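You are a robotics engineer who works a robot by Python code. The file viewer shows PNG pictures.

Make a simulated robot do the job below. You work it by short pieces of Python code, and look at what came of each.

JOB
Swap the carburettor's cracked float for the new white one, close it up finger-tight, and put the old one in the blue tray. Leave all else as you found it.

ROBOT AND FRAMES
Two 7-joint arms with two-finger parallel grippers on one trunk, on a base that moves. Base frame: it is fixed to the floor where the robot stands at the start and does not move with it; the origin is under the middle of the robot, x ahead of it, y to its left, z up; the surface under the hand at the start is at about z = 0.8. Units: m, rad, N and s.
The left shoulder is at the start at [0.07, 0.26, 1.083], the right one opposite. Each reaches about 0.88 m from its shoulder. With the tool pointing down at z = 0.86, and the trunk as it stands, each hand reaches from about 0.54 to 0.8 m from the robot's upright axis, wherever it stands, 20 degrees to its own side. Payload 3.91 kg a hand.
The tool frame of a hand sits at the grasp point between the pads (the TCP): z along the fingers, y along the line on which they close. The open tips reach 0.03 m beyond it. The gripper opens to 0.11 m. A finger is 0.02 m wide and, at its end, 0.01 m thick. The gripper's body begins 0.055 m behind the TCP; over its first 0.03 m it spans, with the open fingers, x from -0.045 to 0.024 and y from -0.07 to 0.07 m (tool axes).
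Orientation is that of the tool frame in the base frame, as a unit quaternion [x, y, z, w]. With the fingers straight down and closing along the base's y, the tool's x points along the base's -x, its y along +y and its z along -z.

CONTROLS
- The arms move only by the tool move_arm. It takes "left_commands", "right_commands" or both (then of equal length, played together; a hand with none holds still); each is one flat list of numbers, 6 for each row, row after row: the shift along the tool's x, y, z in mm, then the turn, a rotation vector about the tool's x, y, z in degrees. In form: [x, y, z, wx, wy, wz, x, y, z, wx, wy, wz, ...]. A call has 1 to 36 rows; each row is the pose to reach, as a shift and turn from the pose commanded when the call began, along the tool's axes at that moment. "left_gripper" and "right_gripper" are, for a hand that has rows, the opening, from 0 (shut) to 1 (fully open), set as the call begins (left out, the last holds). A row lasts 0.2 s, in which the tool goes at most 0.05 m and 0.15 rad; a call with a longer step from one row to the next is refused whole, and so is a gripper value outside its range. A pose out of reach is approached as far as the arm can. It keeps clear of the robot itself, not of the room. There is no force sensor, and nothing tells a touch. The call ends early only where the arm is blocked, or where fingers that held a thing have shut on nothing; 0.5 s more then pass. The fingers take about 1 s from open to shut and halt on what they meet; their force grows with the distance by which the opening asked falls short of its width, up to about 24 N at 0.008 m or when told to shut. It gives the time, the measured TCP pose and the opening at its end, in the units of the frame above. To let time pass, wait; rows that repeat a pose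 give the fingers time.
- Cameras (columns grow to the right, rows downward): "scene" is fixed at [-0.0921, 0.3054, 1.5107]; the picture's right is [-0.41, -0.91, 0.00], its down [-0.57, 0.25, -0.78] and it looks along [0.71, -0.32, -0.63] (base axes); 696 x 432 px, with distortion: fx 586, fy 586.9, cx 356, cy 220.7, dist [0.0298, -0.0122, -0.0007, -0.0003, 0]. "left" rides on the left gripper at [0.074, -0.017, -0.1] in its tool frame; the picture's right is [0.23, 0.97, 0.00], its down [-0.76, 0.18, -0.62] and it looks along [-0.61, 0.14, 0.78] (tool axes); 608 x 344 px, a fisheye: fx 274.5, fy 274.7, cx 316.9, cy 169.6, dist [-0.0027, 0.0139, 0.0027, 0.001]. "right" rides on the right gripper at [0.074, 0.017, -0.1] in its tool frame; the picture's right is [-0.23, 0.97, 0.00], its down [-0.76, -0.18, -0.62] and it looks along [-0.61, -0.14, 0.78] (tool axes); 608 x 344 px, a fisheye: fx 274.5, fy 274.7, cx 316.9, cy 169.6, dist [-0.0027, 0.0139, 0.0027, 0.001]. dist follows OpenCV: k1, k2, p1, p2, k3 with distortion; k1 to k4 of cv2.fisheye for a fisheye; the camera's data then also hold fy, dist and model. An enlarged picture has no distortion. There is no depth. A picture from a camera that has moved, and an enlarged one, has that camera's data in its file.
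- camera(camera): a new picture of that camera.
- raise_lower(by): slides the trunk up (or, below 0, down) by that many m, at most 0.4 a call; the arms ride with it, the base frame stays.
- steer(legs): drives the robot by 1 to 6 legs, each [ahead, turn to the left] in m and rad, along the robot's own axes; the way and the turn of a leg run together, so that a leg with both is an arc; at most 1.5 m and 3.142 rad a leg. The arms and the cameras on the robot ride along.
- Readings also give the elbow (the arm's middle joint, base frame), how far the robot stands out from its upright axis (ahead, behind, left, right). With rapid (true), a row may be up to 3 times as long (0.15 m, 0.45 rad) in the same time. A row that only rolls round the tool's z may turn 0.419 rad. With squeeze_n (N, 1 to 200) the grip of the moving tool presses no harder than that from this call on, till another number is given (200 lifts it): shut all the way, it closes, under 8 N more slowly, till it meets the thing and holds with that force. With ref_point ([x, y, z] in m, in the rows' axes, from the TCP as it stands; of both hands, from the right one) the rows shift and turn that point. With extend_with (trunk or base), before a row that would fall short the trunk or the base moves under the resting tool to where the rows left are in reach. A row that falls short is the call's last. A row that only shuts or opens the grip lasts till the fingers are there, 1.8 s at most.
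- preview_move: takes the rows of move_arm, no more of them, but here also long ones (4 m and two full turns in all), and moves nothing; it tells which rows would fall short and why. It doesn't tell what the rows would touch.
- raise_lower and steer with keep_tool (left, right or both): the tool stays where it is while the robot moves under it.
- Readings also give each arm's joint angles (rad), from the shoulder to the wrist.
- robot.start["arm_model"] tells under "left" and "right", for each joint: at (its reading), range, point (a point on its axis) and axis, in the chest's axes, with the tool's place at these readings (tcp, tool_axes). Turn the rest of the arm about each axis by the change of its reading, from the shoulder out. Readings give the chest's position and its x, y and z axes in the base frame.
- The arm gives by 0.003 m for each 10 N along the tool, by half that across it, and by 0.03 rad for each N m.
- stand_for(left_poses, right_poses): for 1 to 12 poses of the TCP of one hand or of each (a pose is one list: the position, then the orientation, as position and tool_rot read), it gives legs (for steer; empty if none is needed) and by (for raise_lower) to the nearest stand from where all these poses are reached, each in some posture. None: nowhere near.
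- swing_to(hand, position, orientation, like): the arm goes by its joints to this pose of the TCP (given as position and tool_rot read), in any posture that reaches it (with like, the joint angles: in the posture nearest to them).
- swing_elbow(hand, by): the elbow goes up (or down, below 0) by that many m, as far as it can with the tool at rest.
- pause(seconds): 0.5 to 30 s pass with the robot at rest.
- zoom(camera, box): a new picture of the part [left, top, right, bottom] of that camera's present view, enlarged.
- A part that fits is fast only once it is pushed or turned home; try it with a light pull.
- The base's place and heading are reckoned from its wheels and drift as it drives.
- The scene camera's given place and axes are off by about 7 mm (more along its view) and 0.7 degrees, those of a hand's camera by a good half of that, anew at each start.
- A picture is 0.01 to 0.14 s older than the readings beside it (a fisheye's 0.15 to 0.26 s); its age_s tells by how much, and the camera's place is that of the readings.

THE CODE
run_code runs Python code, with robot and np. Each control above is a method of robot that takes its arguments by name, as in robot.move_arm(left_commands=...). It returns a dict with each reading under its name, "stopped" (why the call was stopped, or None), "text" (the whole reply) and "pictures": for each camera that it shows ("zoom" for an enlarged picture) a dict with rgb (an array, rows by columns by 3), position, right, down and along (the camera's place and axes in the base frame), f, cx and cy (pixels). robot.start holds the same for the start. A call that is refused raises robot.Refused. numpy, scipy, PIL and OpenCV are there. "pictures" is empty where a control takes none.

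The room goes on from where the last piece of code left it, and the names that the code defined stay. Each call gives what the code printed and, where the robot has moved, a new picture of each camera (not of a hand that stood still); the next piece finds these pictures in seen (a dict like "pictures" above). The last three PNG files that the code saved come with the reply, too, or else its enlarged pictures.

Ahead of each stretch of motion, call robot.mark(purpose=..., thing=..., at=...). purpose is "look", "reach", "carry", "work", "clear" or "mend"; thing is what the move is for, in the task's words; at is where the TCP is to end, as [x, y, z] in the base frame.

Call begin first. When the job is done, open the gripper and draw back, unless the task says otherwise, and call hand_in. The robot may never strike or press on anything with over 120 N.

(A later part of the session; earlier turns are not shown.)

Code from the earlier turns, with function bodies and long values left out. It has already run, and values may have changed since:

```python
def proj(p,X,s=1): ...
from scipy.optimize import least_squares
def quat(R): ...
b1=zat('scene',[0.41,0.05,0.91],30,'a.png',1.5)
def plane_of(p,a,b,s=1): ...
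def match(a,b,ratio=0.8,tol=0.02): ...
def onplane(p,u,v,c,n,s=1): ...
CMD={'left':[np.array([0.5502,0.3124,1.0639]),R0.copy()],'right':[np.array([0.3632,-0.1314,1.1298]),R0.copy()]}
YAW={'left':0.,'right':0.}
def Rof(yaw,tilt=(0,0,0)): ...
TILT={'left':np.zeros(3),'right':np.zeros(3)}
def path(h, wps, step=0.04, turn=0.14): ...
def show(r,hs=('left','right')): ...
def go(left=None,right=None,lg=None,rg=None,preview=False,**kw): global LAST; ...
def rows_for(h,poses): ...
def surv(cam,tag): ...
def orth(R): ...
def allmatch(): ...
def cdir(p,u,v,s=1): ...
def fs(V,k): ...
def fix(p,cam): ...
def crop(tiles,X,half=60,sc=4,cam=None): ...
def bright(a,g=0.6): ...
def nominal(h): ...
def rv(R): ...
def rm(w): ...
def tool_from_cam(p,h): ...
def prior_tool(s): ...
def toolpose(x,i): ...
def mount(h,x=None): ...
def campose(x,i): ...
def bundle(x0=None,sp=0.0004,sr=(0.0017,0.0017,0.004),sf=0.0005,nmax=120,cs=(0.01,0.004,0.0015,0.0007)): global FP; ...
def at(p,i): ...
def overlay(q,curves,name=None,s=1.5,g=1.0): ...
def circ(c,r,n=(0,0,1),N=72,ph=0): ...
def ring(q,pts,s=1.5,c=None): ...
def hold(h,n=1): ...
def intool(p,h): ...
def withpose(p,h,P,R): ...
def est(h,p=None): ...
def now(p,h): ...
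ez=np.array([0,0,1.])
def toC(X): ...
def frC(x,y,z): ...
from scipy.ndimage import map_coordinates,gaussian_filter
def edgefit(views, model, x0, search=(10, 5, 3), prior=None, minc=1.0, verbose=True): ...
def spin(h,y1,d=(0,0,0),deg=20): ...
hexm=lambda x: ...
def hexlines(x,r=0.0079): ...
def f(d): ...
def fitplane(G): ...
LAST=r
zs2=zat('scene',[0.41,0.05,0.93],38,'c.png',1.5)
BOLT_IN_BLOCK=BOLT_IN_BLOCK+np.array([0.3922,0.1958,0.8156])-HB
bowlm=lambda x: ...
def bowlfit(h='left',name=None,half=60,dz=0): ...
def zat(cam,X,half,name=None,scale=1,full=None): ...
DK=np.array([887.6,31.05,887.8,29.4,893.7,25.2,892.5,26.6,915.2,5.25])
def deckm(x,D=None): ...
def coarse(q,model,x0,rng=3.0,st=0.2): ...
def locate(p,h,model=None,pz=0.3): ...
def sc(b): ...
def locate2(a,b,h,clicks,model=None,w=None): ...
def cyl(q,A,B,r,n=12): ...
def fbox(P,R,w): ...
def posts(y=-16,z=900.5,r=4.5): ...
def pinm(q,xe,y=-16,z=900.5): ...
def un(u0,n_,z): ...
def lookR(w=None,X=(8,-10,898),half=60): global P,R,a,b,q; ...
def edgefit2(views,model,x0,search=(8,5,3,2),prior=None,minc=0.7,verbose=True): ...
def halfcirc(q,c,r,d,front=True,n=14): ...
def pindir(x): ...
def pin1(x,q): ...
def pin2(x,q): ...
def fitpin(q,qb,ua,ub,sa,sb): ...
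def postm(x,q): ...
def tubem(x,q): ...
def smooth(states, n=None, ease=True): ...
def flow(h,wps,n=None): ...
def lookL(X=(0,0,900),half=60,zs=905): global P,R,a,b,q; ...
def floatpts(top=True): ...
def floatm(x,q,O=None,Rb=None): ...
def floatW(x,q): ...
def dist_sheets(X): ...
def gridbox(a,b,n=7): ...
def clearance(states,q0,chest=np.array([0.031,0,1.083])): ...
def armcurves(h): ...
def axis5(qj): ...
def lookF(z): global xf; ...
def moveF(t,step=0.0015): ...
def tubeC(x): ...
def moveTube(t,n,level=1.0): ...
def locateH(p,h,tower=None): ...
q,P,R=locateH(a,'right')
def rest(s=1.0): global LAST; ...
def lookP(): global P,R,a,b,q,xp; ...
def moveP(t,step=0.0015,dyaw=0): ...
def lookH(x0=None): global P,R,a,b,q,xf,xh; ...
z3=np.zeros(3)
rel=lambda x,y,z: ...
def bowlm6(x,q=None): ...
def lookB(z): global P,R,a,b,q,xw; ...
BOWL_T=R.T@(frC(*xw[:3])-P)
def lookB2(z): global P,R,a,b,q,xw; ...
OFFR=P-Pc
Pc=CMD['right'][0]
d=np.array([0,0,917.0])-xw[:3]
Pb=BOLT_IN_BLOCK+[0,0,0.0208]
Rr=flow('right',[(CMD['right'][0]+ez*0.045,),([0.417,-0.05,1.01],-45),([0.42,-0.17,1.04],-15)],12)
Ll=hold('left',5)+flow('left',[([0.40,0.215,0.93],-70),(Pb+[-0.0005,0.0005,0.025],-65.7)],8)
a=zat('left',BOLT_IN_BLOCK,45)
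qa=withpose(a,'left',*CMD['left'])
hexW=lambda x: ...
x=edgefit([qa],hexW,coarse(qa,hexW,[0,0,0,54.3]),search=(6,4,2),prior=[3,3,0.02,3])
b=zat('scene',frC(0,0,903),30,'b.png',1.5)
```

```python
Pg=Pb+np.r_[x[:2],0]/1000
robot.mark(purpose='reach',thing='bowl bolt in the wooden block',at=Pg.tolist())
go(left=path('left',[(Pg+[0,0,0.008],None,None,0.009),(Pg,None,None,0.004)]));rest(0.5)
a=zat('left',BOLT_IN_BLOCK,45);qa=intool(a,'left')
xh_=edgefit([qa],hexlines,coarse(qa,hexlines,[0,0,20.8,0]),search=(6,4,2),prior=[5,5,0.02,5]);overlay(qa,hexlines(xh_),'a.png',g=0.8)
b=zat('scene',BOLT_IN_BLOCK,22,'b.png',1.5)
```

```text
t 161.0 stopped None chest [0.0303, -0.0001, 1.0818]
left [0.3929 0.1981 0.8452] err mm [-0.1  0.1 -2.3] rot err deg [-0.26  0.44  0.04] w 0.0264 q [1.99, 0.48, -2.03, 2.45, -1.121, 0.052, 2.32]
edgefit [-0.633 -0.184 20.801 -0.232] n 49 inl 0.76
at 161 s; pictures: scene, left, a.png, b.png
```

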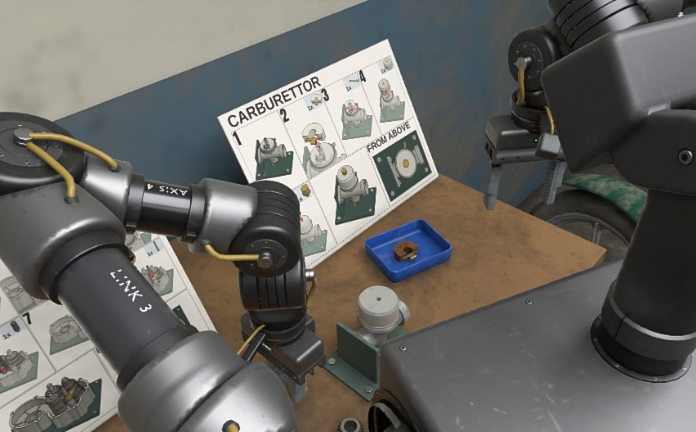

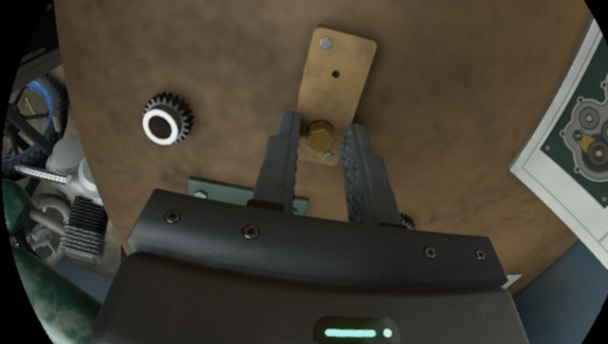

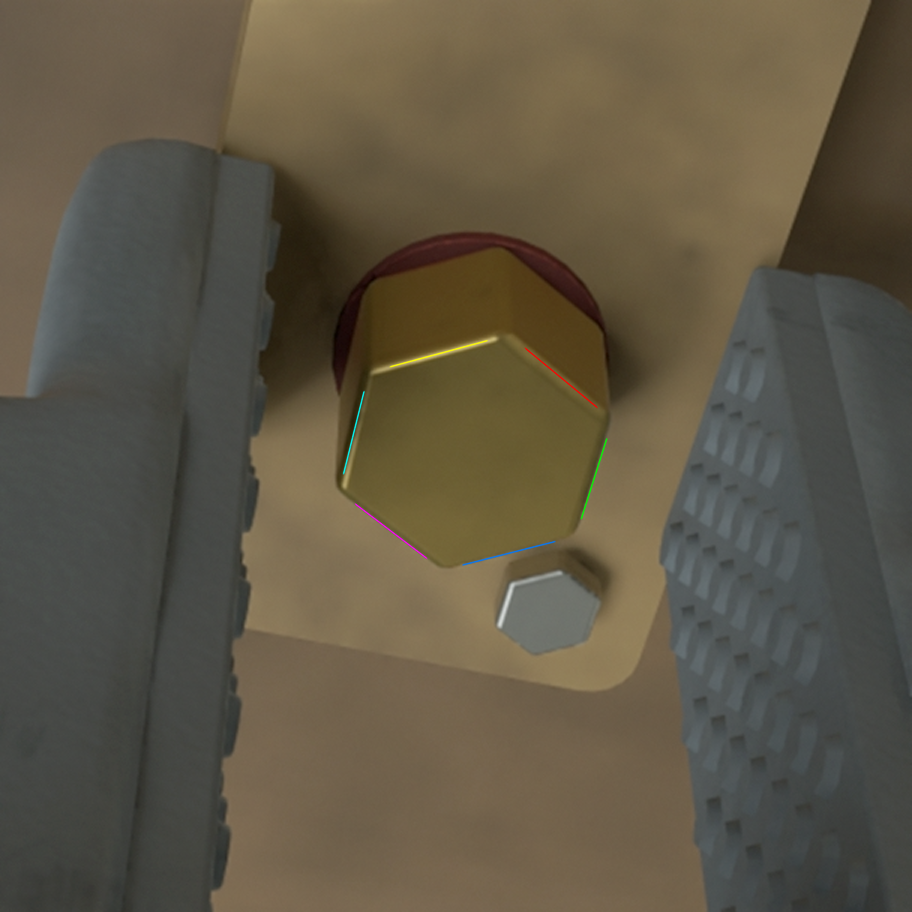

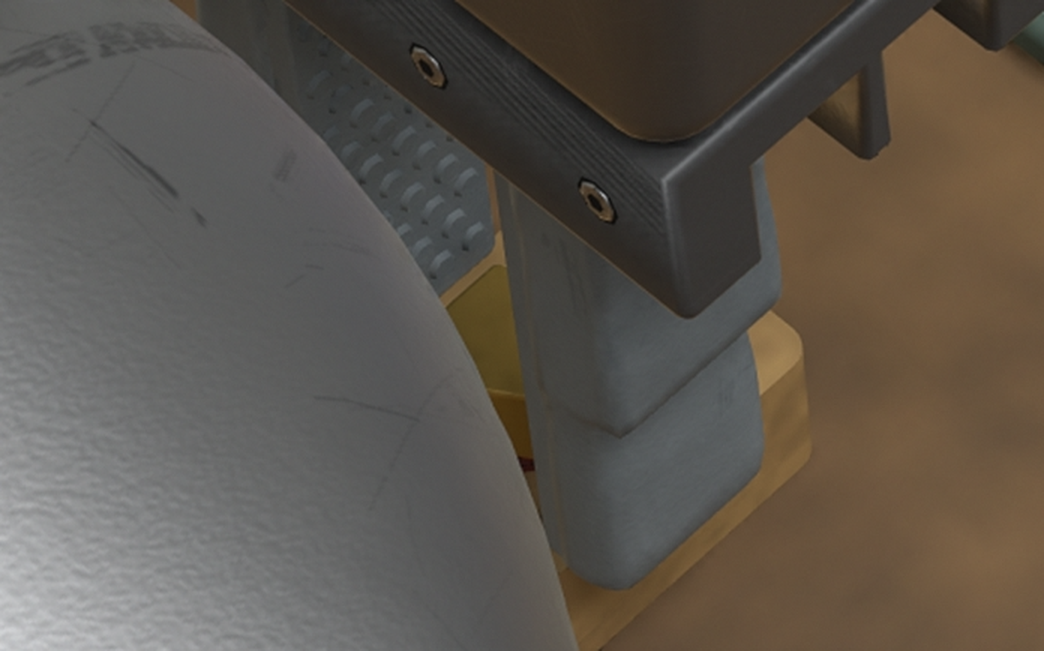

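```python
uvb=proj(qa,xh_[:3]/1000)[0];qb=sc(b);Rl=est('left',a)[1]
vs=circ(BOLT_IN_BLOCK,0.008,N=6,ph=54.4);uvv=proj(qb,vs,1.5);k=np.argmin(np.linalg.norm(uvv-[497,265],axis=1));sh=np.array([497,265])-uvv[k];print('scene shift px',sh)
def f(d):
    P=CMD['left'][0]+d/1000
    return np.r_[proj(withpose(a,'left',P,Rl),BOLT_IN_BLOCK)[0]-uvb,proj(qb,P+Rl@np.array([-0.00956,0.0137,0.03]),1.5)[0]+sh-[495,247]]
s=least_squares(f,np.zeros(3));bt=Rl.T@(BOLT_IN_BLOCK-CMD['left'][0]-s.x/1000);print(s.x,s.fun,'bolt top in tool',bt*1000)
```

```text
scene shift px [-3.8733  7.7768]
[-0.455  -1.4404 -0.0182] [-0.3053 -2.2985 -0.7475  2.4662] bolt top in tool [-0.4081 -0.2655 20.7838]
at 161 s; pictures: none, as the robot has not moved
```

```python
Pg=CMD['left'][0]+CMD['left'][1]@np.array([bt[0],bt[1],0])
go(left=path('left',[(Pg,)])*4,lg=0.0,squeeze_n=200)
if 0.012<LAST['left_gripper_width']<0.0145:
    robot.mark(purpose='carry',thing='bowl bolt back into the carburettor',at=frC(0,0,954).tolist())
    W=path('left',[(Pg+ez*0.014,None,None,0.005)])
    W+=smooth([W[-1],(Pg+[0.001,-0.002,0.06],-65.7,z3),(np.array([0.40,0.15,0.965]),-57,z3),(np.array([0.411,0.075,0.983]),-48,z3),(frC(-1,0.3,975),-45.7,z3)],11)
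    go(left=W);rest(0.6)
    a=zat('left',frC(0,0,925),60);qa=intool(a,'left')
    xh_=edgefit([qa],hexlines,[0,0.2,20.8,0],search=(8,4,2),prior=[5,5,0.02,5])
    q,P,R=locate(a,'left',bowlm,pz=0.3)
    b=zat('scene',frC(0,0,930),24)
    def boltm(P,R): 
        c=P+R@xh_[:3]/1000;return [np.array([P+R@v for v in circ(xh_[:3]/1000,0.0079,N=6,ph=xh_[3])]),circ(c+R[:,2]*0.0107,0.008),circ(c+R[:,2]*0.0195,0.0025)]
    overlay(q,bowlm(z3)+boltm(P,R),'a.png',g=0.8);overlay(sc(b),boltm(P,R),'b.png',g=0.8)
    print('bolt top',toC(P+R@xh_[:3]/1000))
```

```text
t 162.8 stopped None chest [0.0304, -0.0001, 1.0818]
left [0.3937 0.1964 0.8464] err mm [ 0.8 -1.1 -1.1] rot err deg [-0.26  0.44  0.04] w 0.0145 q [1.991, 0.476, -2.028, 2.45, -1.121, 0.054, 2.323]
at 163 s; pictures: scene, left
```

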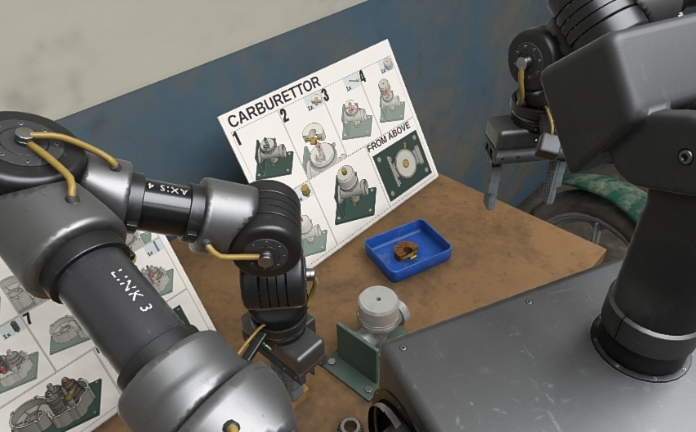

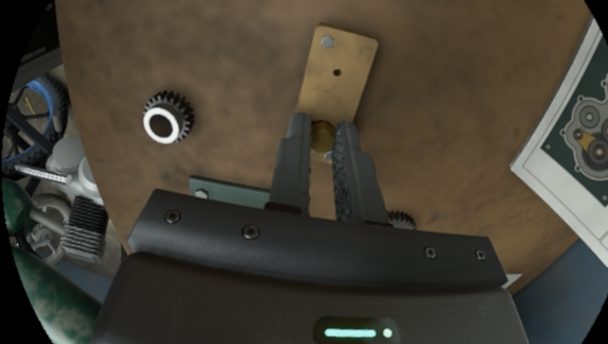

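```python
rest(0.5);print(LAST['left_gripper_width'])
a=zat('left',BOLT_IN_BLOCK,40);qa=intool(a,'left')
xh_=edgefit([qa],hexlines,[0,0,20.8,0],search=(8,4,2),prior=[5,5,0.02,5]);overlay(qa,[],'a.png',g=0.7);
```

```text
0.0145
edgefit [-0.592  0.487 20.799  0.81 ] n 43 inl 0.51
at 163 s; pictures: scene, a.png
```

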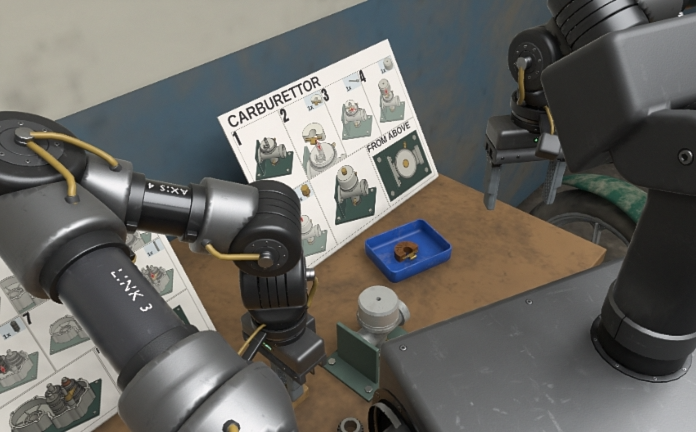

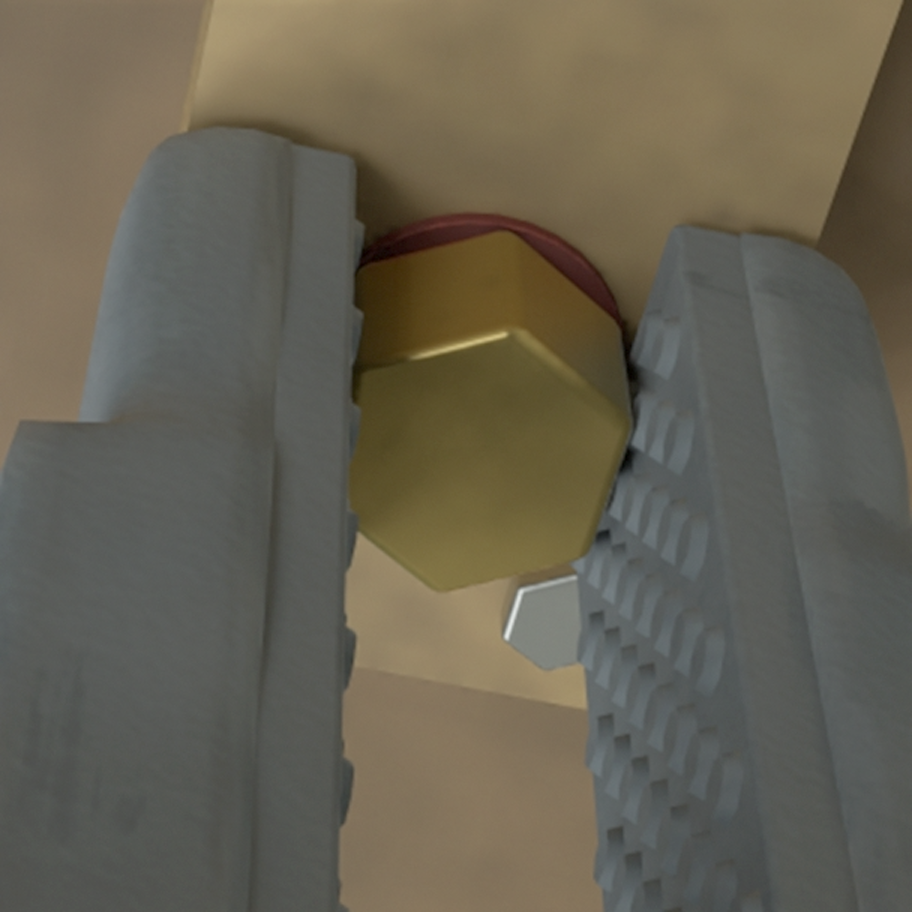

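```python
Pg=CMD['left'][0]+ez*0.0013
robot.mark(purpose='mend',thing='bowl bolt, gripped too low',at=Pg.tolist())
go(left=hold('left')+path('left',[(Pg,)]),lg=0.019)
go(left=hold('left'),lg=0.0)
a=zat('left',BOLT_IN_BLOCK,40);qa=intool(a,'left')
xh_=edgefit([qa],hexlines,[0,0,21.3,0],search=(8,4,2),prior=[5,5,0.02,5]);overlay(qa,hexlines(xh_),'a.png',g=0.7);
```

```text
t 164.3 stopped None chest [0.0303, -0.0001, 1.0818]
left [0.3932 0.197  0.849 ] err mm [ 0.3 -0.5  0.2] rot err deg [-0.26  0.44  0.04] w 0.0185 q [1.995, 0.478, -2.026, 2.45, -1.121, 0.061, 2.323]
t 165.1 stopped None chest [0.0304, -0.0001, 1.0818]
left [0.3933 0.1971 0.8489] err mm [ 0.4 -0.4  0.1] rot err deg [-0.26  0.44  0.04] w 0.0131 q [1.995, 0.478, -2.026, 2.449, -1.121, 0.061, 2.321]
edgefit [ 0.307  0.366 21.3    0.748] n 38 inl 0.82
at 165 s; pictures: scene, a.png
```

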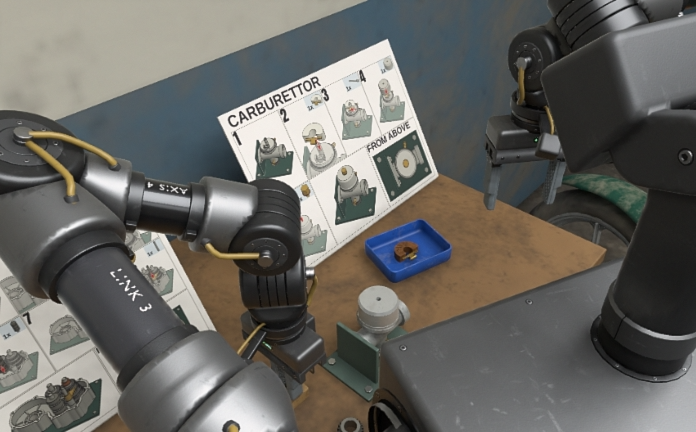

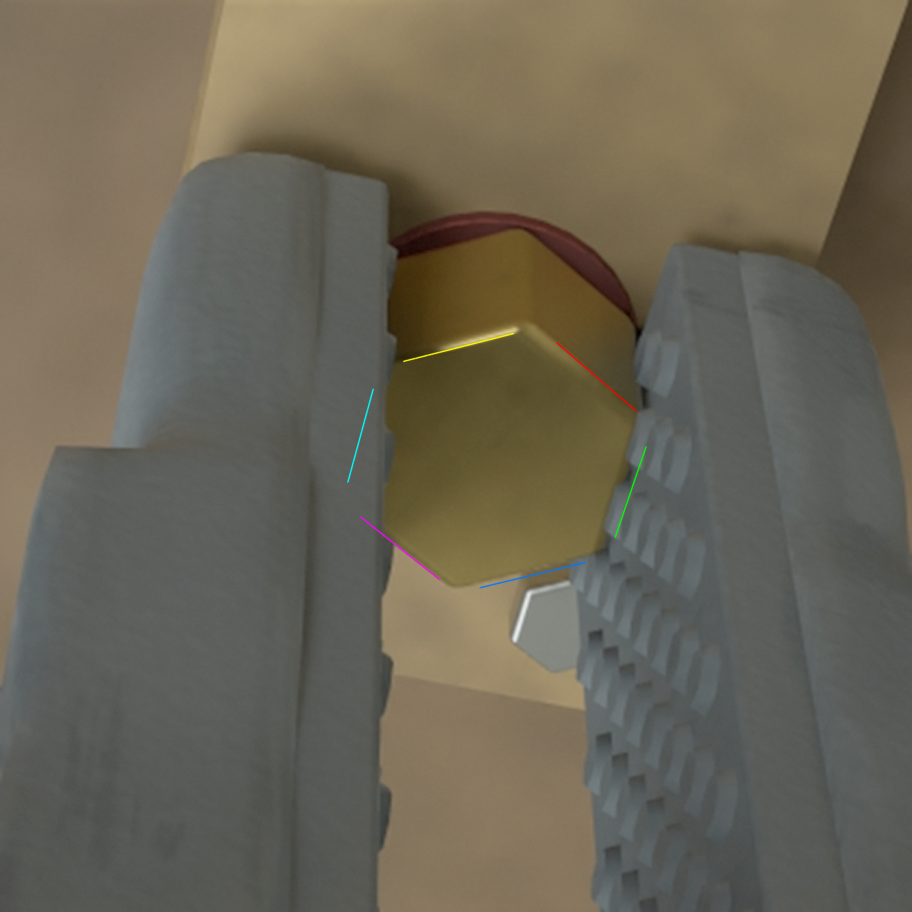

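```python
robot.mark(purpose='carry',thing='bowl bolt back into the carburettor',at=frC(0,0,954).tolist())
W=path('left',[(Pg+ez*0.014,None,None,0.005)])
W+=smooth([W[-1],(Pg+[0.001,-0.002,0.06],-65.7,z3),(np.array([0.40,0.15,0.965]),-60,z3),(np.array([0.411,0.075,0.984]),-53,z3),(frC(-1,0.3,976),-50.7,z3)],11)
go(left=W);rest(0.6)
def boltm(P,R): 
    c=P+R@xh_[:3]/1000;return [np.array([P+R@v for v in circ(xh_[:3]/1000,0.0079,N=6,ph=xh_[3])]),circ(c+R[:,2]*0.0107,0.008),circ(c+R[:,2]*0.0195,0.0025)]
def lookS(ov=True):
    global a,b,q,P,R,xh_
    a=zat('left',frC(0,0,925),62);qa=intool(a,'left')
    xh_=edgefit([qa],hexlines,[0.2,0.3,21.3,0],search=(8,4,2),prior=[5,5,0.02,5])
    q,P,R=locate(a,'left',bowlm,pz=0.3)
    b=zat('scene',frC(0,0,928),22)
    overlay(q,boltm(P,R) if ov else [],'a.png',g=0.8);overlay(sc(b),boltm(P,R) if ov else [],'b.png',g=0.8)
    print('bolt top',toC(P+R@xh_[:3]/1000))
lookS()
```

```text
t 168.4 stopped None chest [0.0316, -0.0001, 1.0839]
left [0.4155 0.0513 0.9766] err mm [2.2 0.3 0.6] rot err deg [-0.16  0.2  -0.23] w 0.0131 q [2.241, 0.154, -1.808, 2.128, -1.091, 0.494, 2.698]
edgefit [ 0.607  0.104 21.3    4.75 ] n 39 inl 0.56
edgefit [0.931 0.477 0.097] n 285 inl 0.88
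left true TCP (carb) [ -0.73   0.8  975.64] minus cmd [ 0.27  0.5  -0.36]
bolt top [ -1.3125   0.6663 954.3418]
at 169 s; pictures: scene, left, a.png, b.png
```

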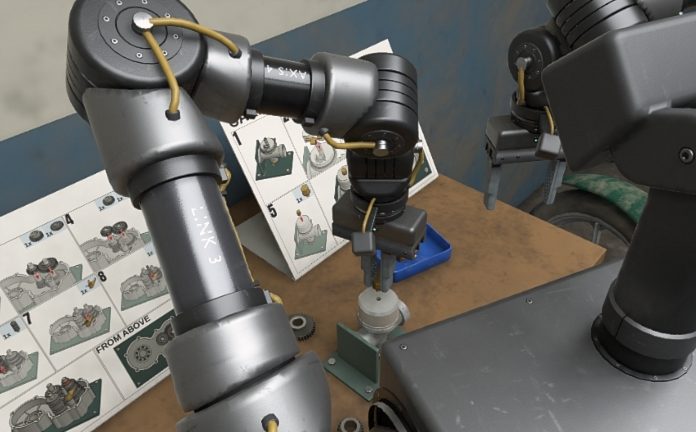

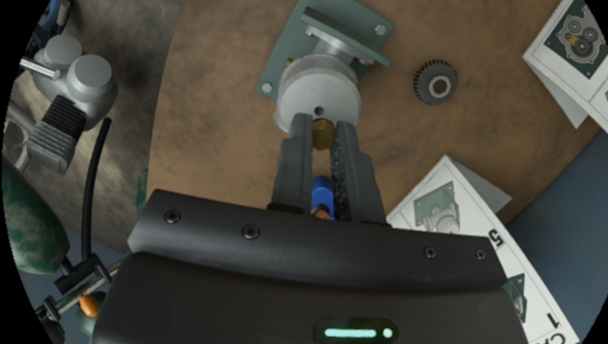

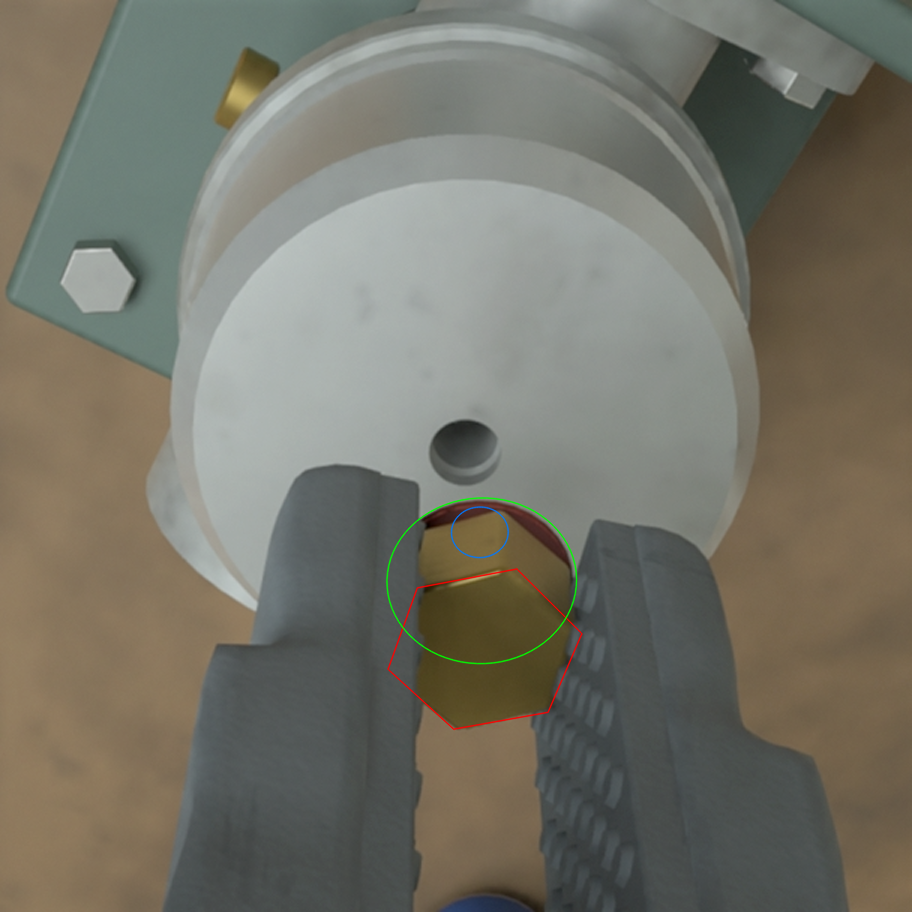

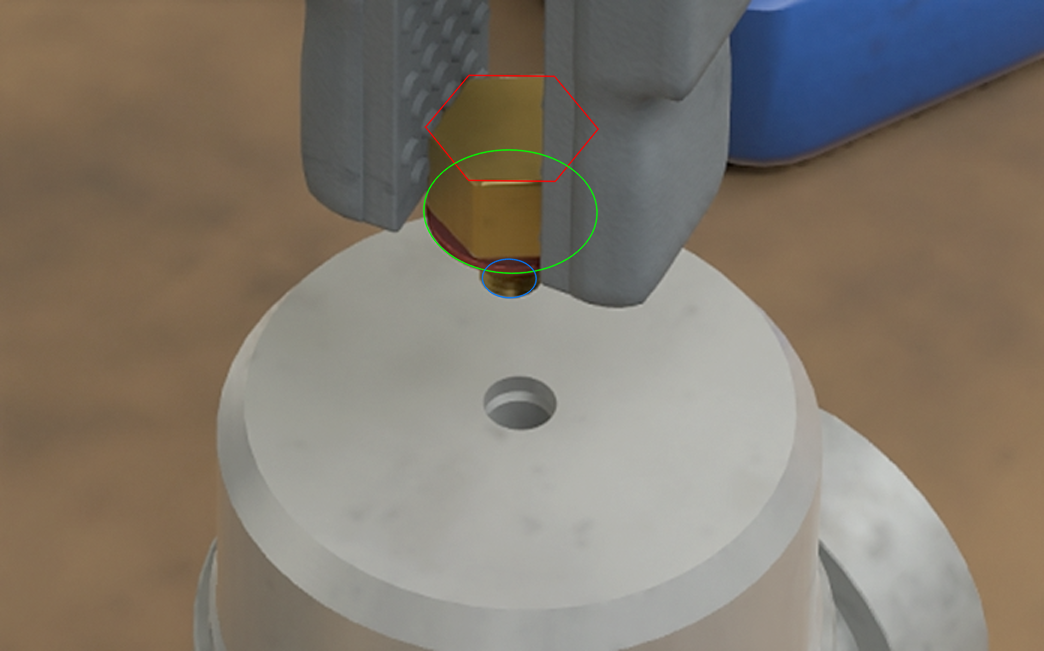

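```python
Pc=CMD['left'][0];d=np.array([0,0,939.0])-np.array([-1.05,0.6,954.2])
go(left=path('left',[(rel(d[0],d[1],-7),None,None,0.004),(rel(*d),None,None,0.003)]));rest(0.6)
BT=np.array([0.3,0.25,21.3,0])
def lookS(ov=True,name=('a.png','b.png')):
    global a,b,q,P,R,xh_
    a=zat('left',frC(0,0,925),62);xh_=BT
    q,P,R=locate(a,'left',bowlm,pz=0.3)
    b=zat('scene',frC(0,0,928),22)
    overlay(q,boltm(P,R) if ov else [],name[0],g=0.8);overlay(sc(b),boltm(P,R) if ov else [],name[1],g=0.8)
    print('bolt top',toC(P+R@xh_[:3]/1000))
lookS()
```

```text
t 170.2 stopped None chest [0.0317, 0.0001, 1.0839]
left [0.4154 0.0478 0.9619] err mm [ 2.3 -2.   1.1] rot err deg [-0.11  0.31 -0.12] w 0.0131 q [2.211, 0.141, -1.819, 2.136, -1.087, 0.456, 2.71]
edgefit [ 1.516  0.324 -0.307] n 310 inl 0.77
left true TCP (carb) [  0.95  -0.92 961.17] minus cmd [ 0.9  -0.62  0.37]
bolt top [  0.6085  -0.8282 939.8644]
at 171 s; pictures: scene, left, a.png, b.png
```

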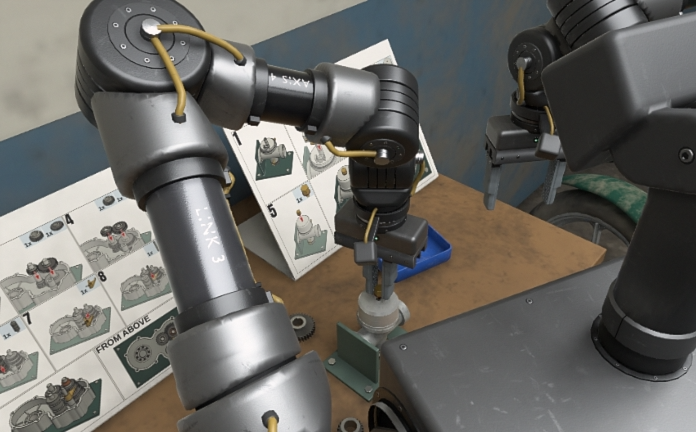

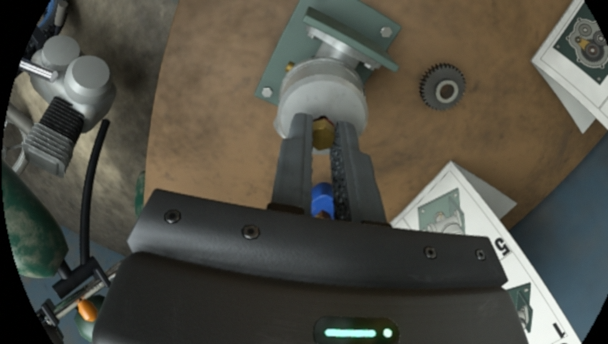

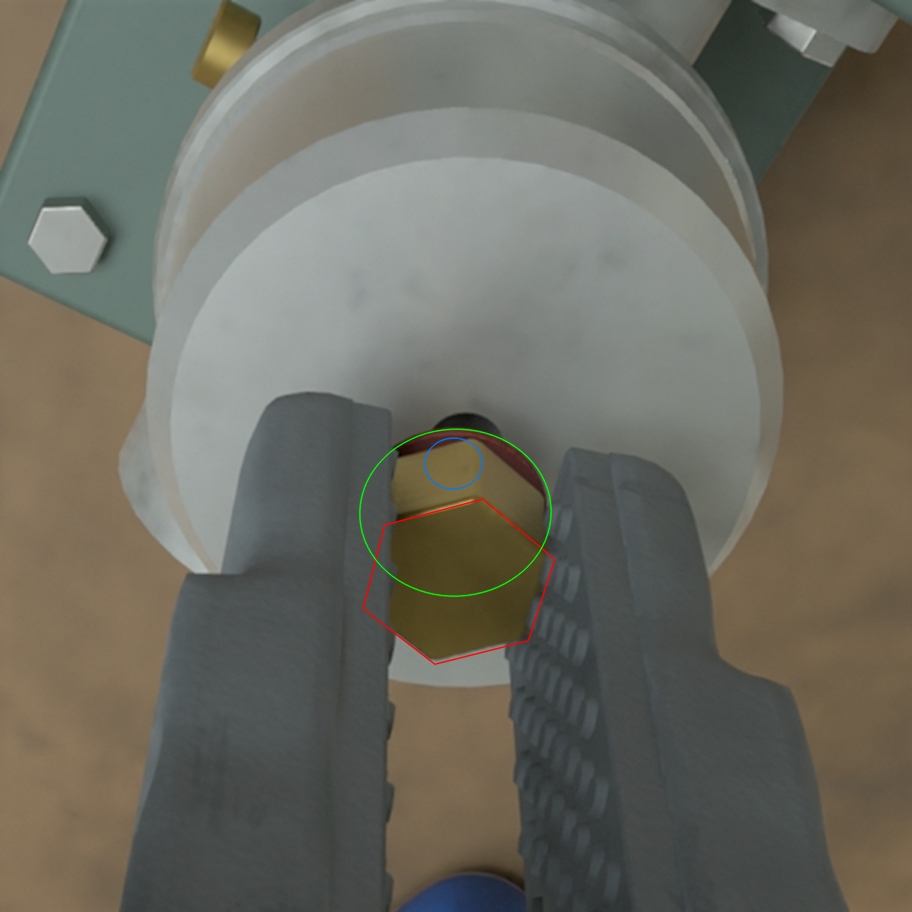

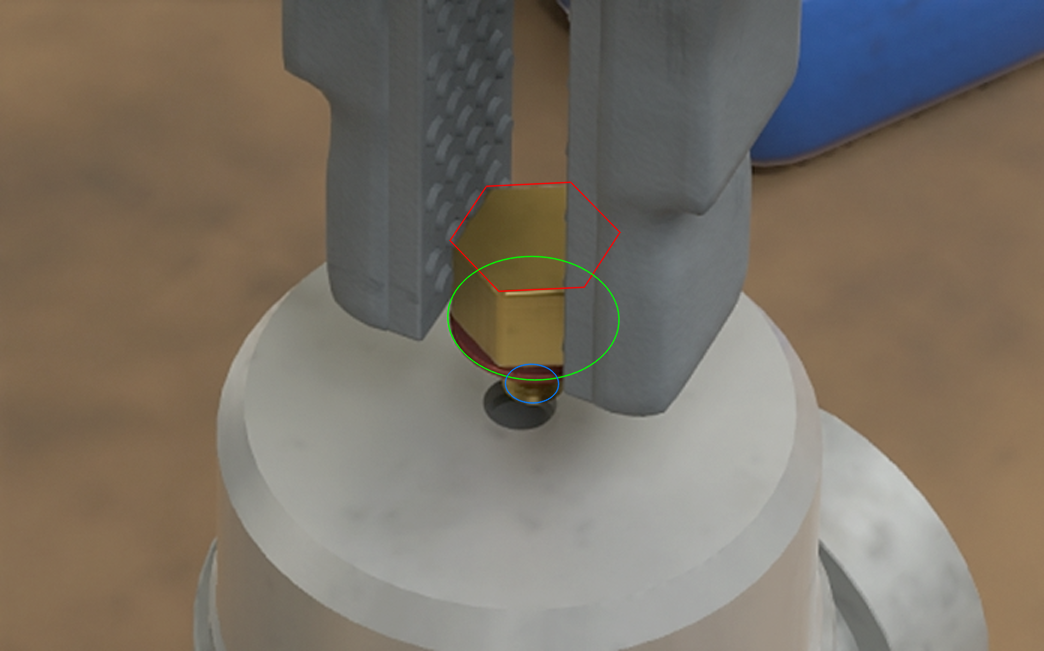

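```python
Pc=CMD['left'][0]
go(left=path('left',[(rel(-0.7,0.9,-1.2),None,None,0.001),(rel(-0.7,0.9,-7.2),None,None,0.0012)]));rest(0.5)
lookS()
```

```text
t 172.4 stopped None chest [0.0314, 0.0003, 1.0839]
left [0.4139 0.0509 0.9544] err mm [0.2 0.1 0.8] rot err deg [-0.26  0.25 -0.33] w 0.0131 q [2.196, 0.14, -1.826, 2.142, -1.086, 0.436, 2.712]
edgefit [ 0.478  0.691 -0.132] n 283 inl 0.86
left true TCP (carb) [  0.1    0.17 954.58] minus cmd [ 0.75 -0.43  0.98]
bolt top [ -0.2167   0.2696 933.2817]
at 173 s; pictures: scene, left, a.png, b.png
```

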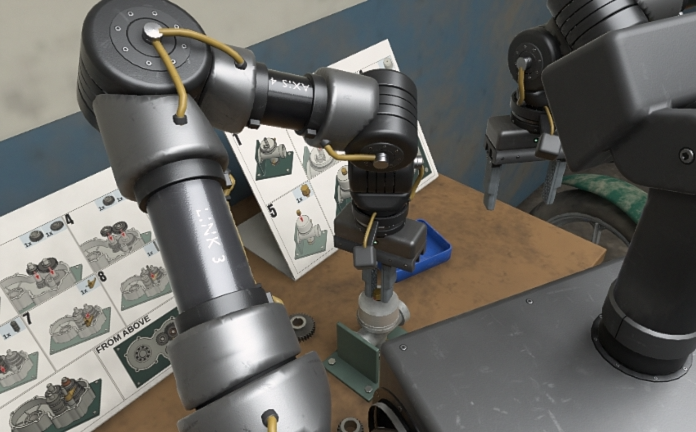

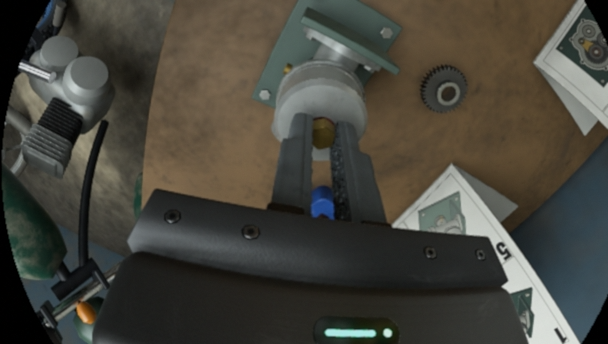

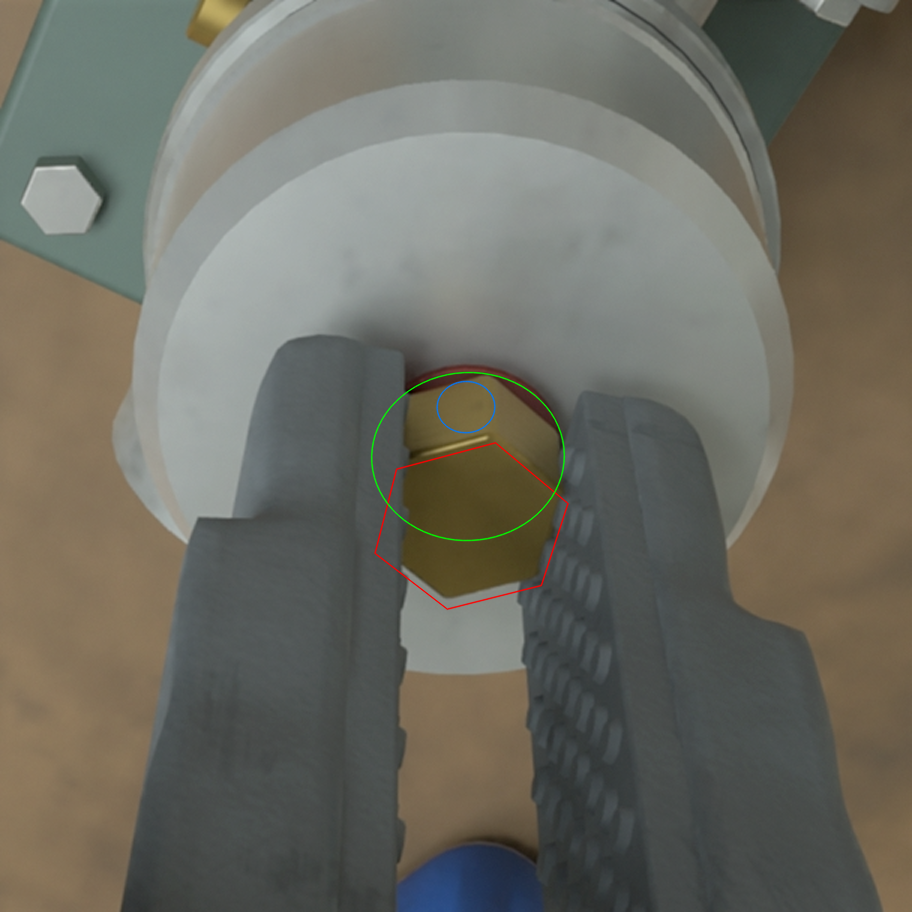

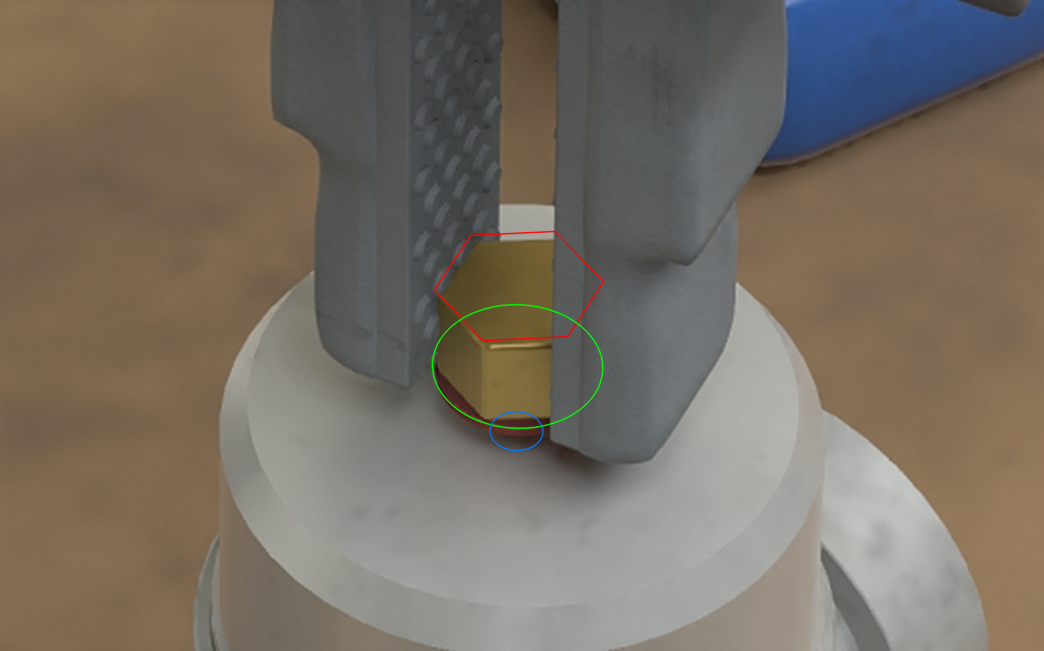

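```python
def bolt_height(b,ph):
    qb=sc(b);m=lambda x:hexlines(np.r_[frC(0,0,x[0])*1000,x[1]])
    g=qb['rgb'].astype(float);mm=np.minimum(8,np.sqrt(sum(gaussian_filter(g[...,k],1.0,order=o)**2 for k in range(3) for o in ((0,1),(1,0)))))
    sc_=[(map_coordinates(mm,proj(qb,np.vstack(m([z,ph]))).T[::-1],order=1).sum(),z) for z in np.arange(927.5,935,0.1)]
    return edgefit([qb],m,[max(sc_)[1],ph],search=(3,2),prior=[1,5],verbose=False)
print('as found',bolt_height(b1,54.4),'now',bolt_height(b,9.4))
robot.mark(purpose='work',thing='bowl bolt, screwed in',at=(CMD['left'][0]-ez*0.004).tolist())
go(left=spin('left',-365.7,[0,0,-0.0013]))
b=zat('scene',frC(0,0,928),22,'b.png',1.5);print(bolt_height(b,54.4))
a=zat('left',frC(0,0,925),62,'a.png',1.5);q,P,R=locate(a,'left',bowlm,pz=0.3)
```

```text
as found [928.3813  54.2183] now [932.3124  10.1726]
t 176.6 stopped None chest [0.0315, 0.0003, 1.0842]
left [0.4138 0.0512 0.9535] err mm [0.1 0.4 1.2] rot err deg [ 0.01  0.11 -0.26] w 0.0131 q [2.367, 0.073, -2.058, 2.152, -0.798, 0.459, -2.752]
[931.3333  54.4296]
edgefit [-0.129  0.509 -0.305] n 288 inl 0.81
left true TCP (carb) [ -0.09   0.44 953.69] minus cmd [ 0.56 -0.16  1.39]
at 177 s; pictures: scene, left, b.png, a.png
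```

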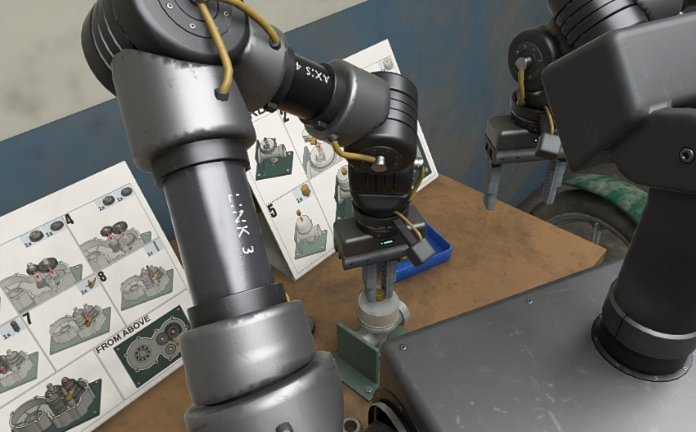

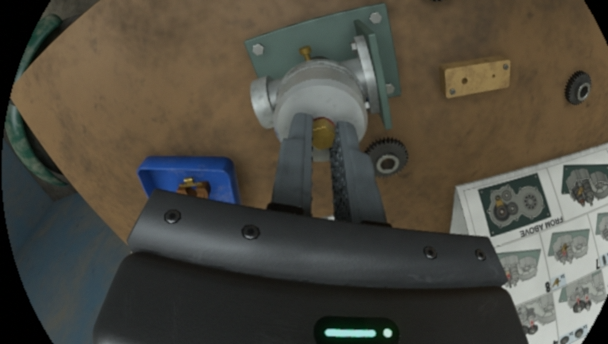

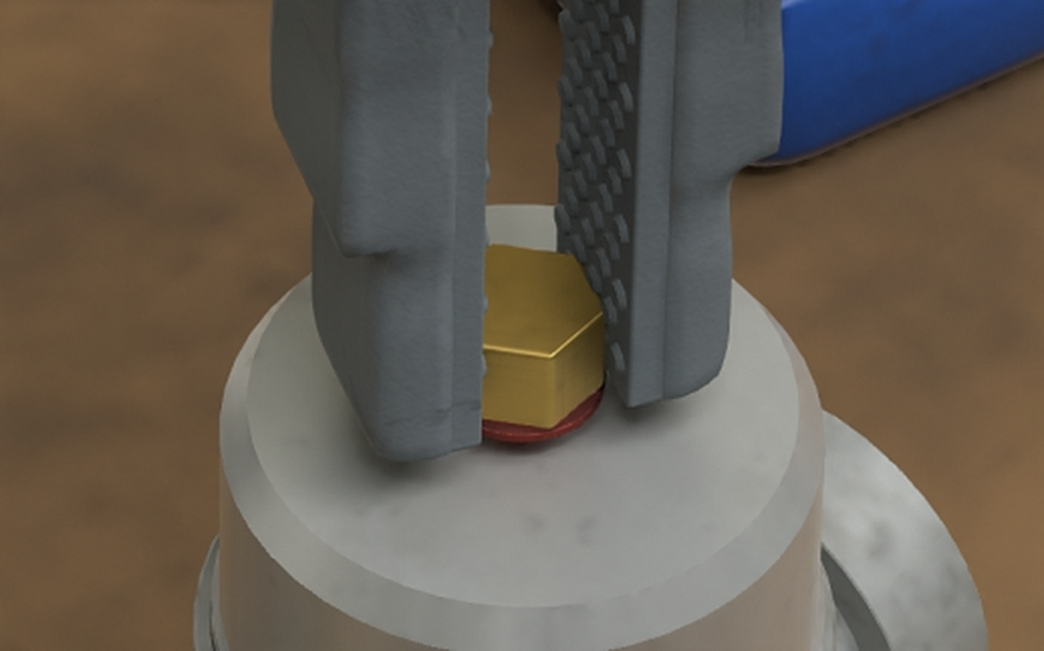

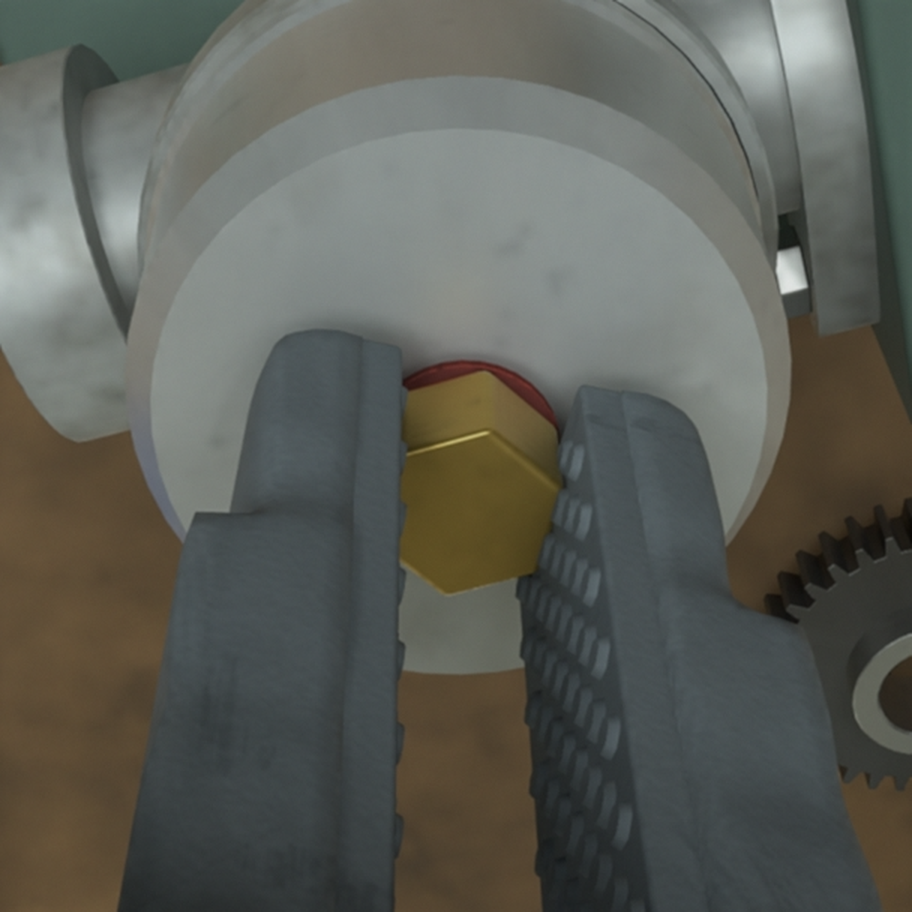

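```python
print(CMD,YAW,TILT)
print(LAST['text'] if isinstance(LAST,dict) and 'text' in LAST else LAST)
b=zat('scene',frC(0,0,928),22,'b.png',1.5)
print(bolt_height(b,54.4))
```

```text
{'left': [array([0.4137, 0.0508, 0.9523]), array([[-0.9951,  0.0993,  0.    ],
       [ 0.0993,  0.9951,  0.    ],
       [ 0.    ,  0.    , -1.    ]])], 'right': [array([ 0.42, -0.17,  1.04]), array([[-0.9659,  0.2588,  0.    ],
       [ 0.2588,  0.9659,  0.    ],
       [ 0.    ,  0.    , -1.    ]])]} {'left': np.float64(-365.7), 'right': np.float64(-15.0)} {'left': array([0., 0., 0.]), 'right': array([0., 0., 0.])}
time: 176.6
left_position: [0.4138, 0.0512, 0.9535]
left_tool_rot: [0.052, 0.999, 0.0, -0.001]
left_gripper_width: 0.0131
left_joint angles: [2.367, 0.073, -2.058, 2.152, -0.798, 0.459, -2.752]
left_elbow: [0.3804, 0.2596, 1.3441]
right_position: [0.4217, -0.1708, 1.0399]
right_tool_rot: [0.132, 0.991, 0.001, -0.001]
right_gripper_width: 0.0752
right_joint angles: [2.396, 0.48, -1.836, 2.211, -1.216, 0.66, -2.693]
right_elbow: [0.341, -0.4065, 1.3354]
left joints allow a turn about the tool's z of: [0.175, -5.76]
trunk travel left (down, up): [-0.593, 0.347]
robot x, y, heading: [0.028, -0.002, -0.001]
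stands out: [0.441, 0.284, 0.342, 0.478]
chest position: [0.0315, 0.0003, 1.0842]
chest axes: [[1.0, -0.0005, 0.0], [0.0005, 1.0, -0.0001], [0.0, 0.0001, 1.0]]
[931.3317  54.3501]
at 177 s; pictures: b.png
```

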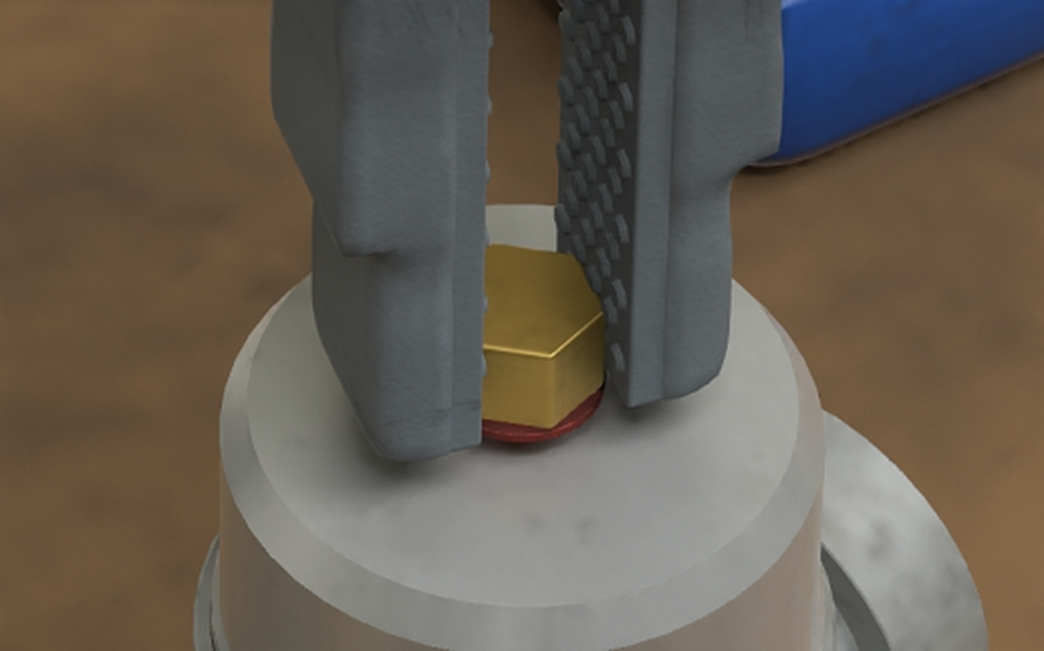

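```python
robot.mark(purpose='work',thing='bowl bolt, screwed in',at=[0.4137,0.0508,0.9513])
r=go(left=hold('left')+spin('left',-65.7,[0,0,0.0],deg=22),lg=0.024)
b=zat('scene',frC(0,0,928),22,'a.png',1.5)
print(bolt_height(b,54.4))
```

```text
t 180.2 stopped None chest [0.0319, 0.0002, 1.0837]
left [0.4139 0.0512 0.9515] err mm [ 0.2  0.4 -0.8] rot err deg [-0.1   0.48  0.2 ] w 0.0241 q [2.199, 0.138, -1.836, 2.145, -1.073, 0.433, 2.461]
[931.3638  54.1758]
at 180 s; pictures: scene, left, a.png
```

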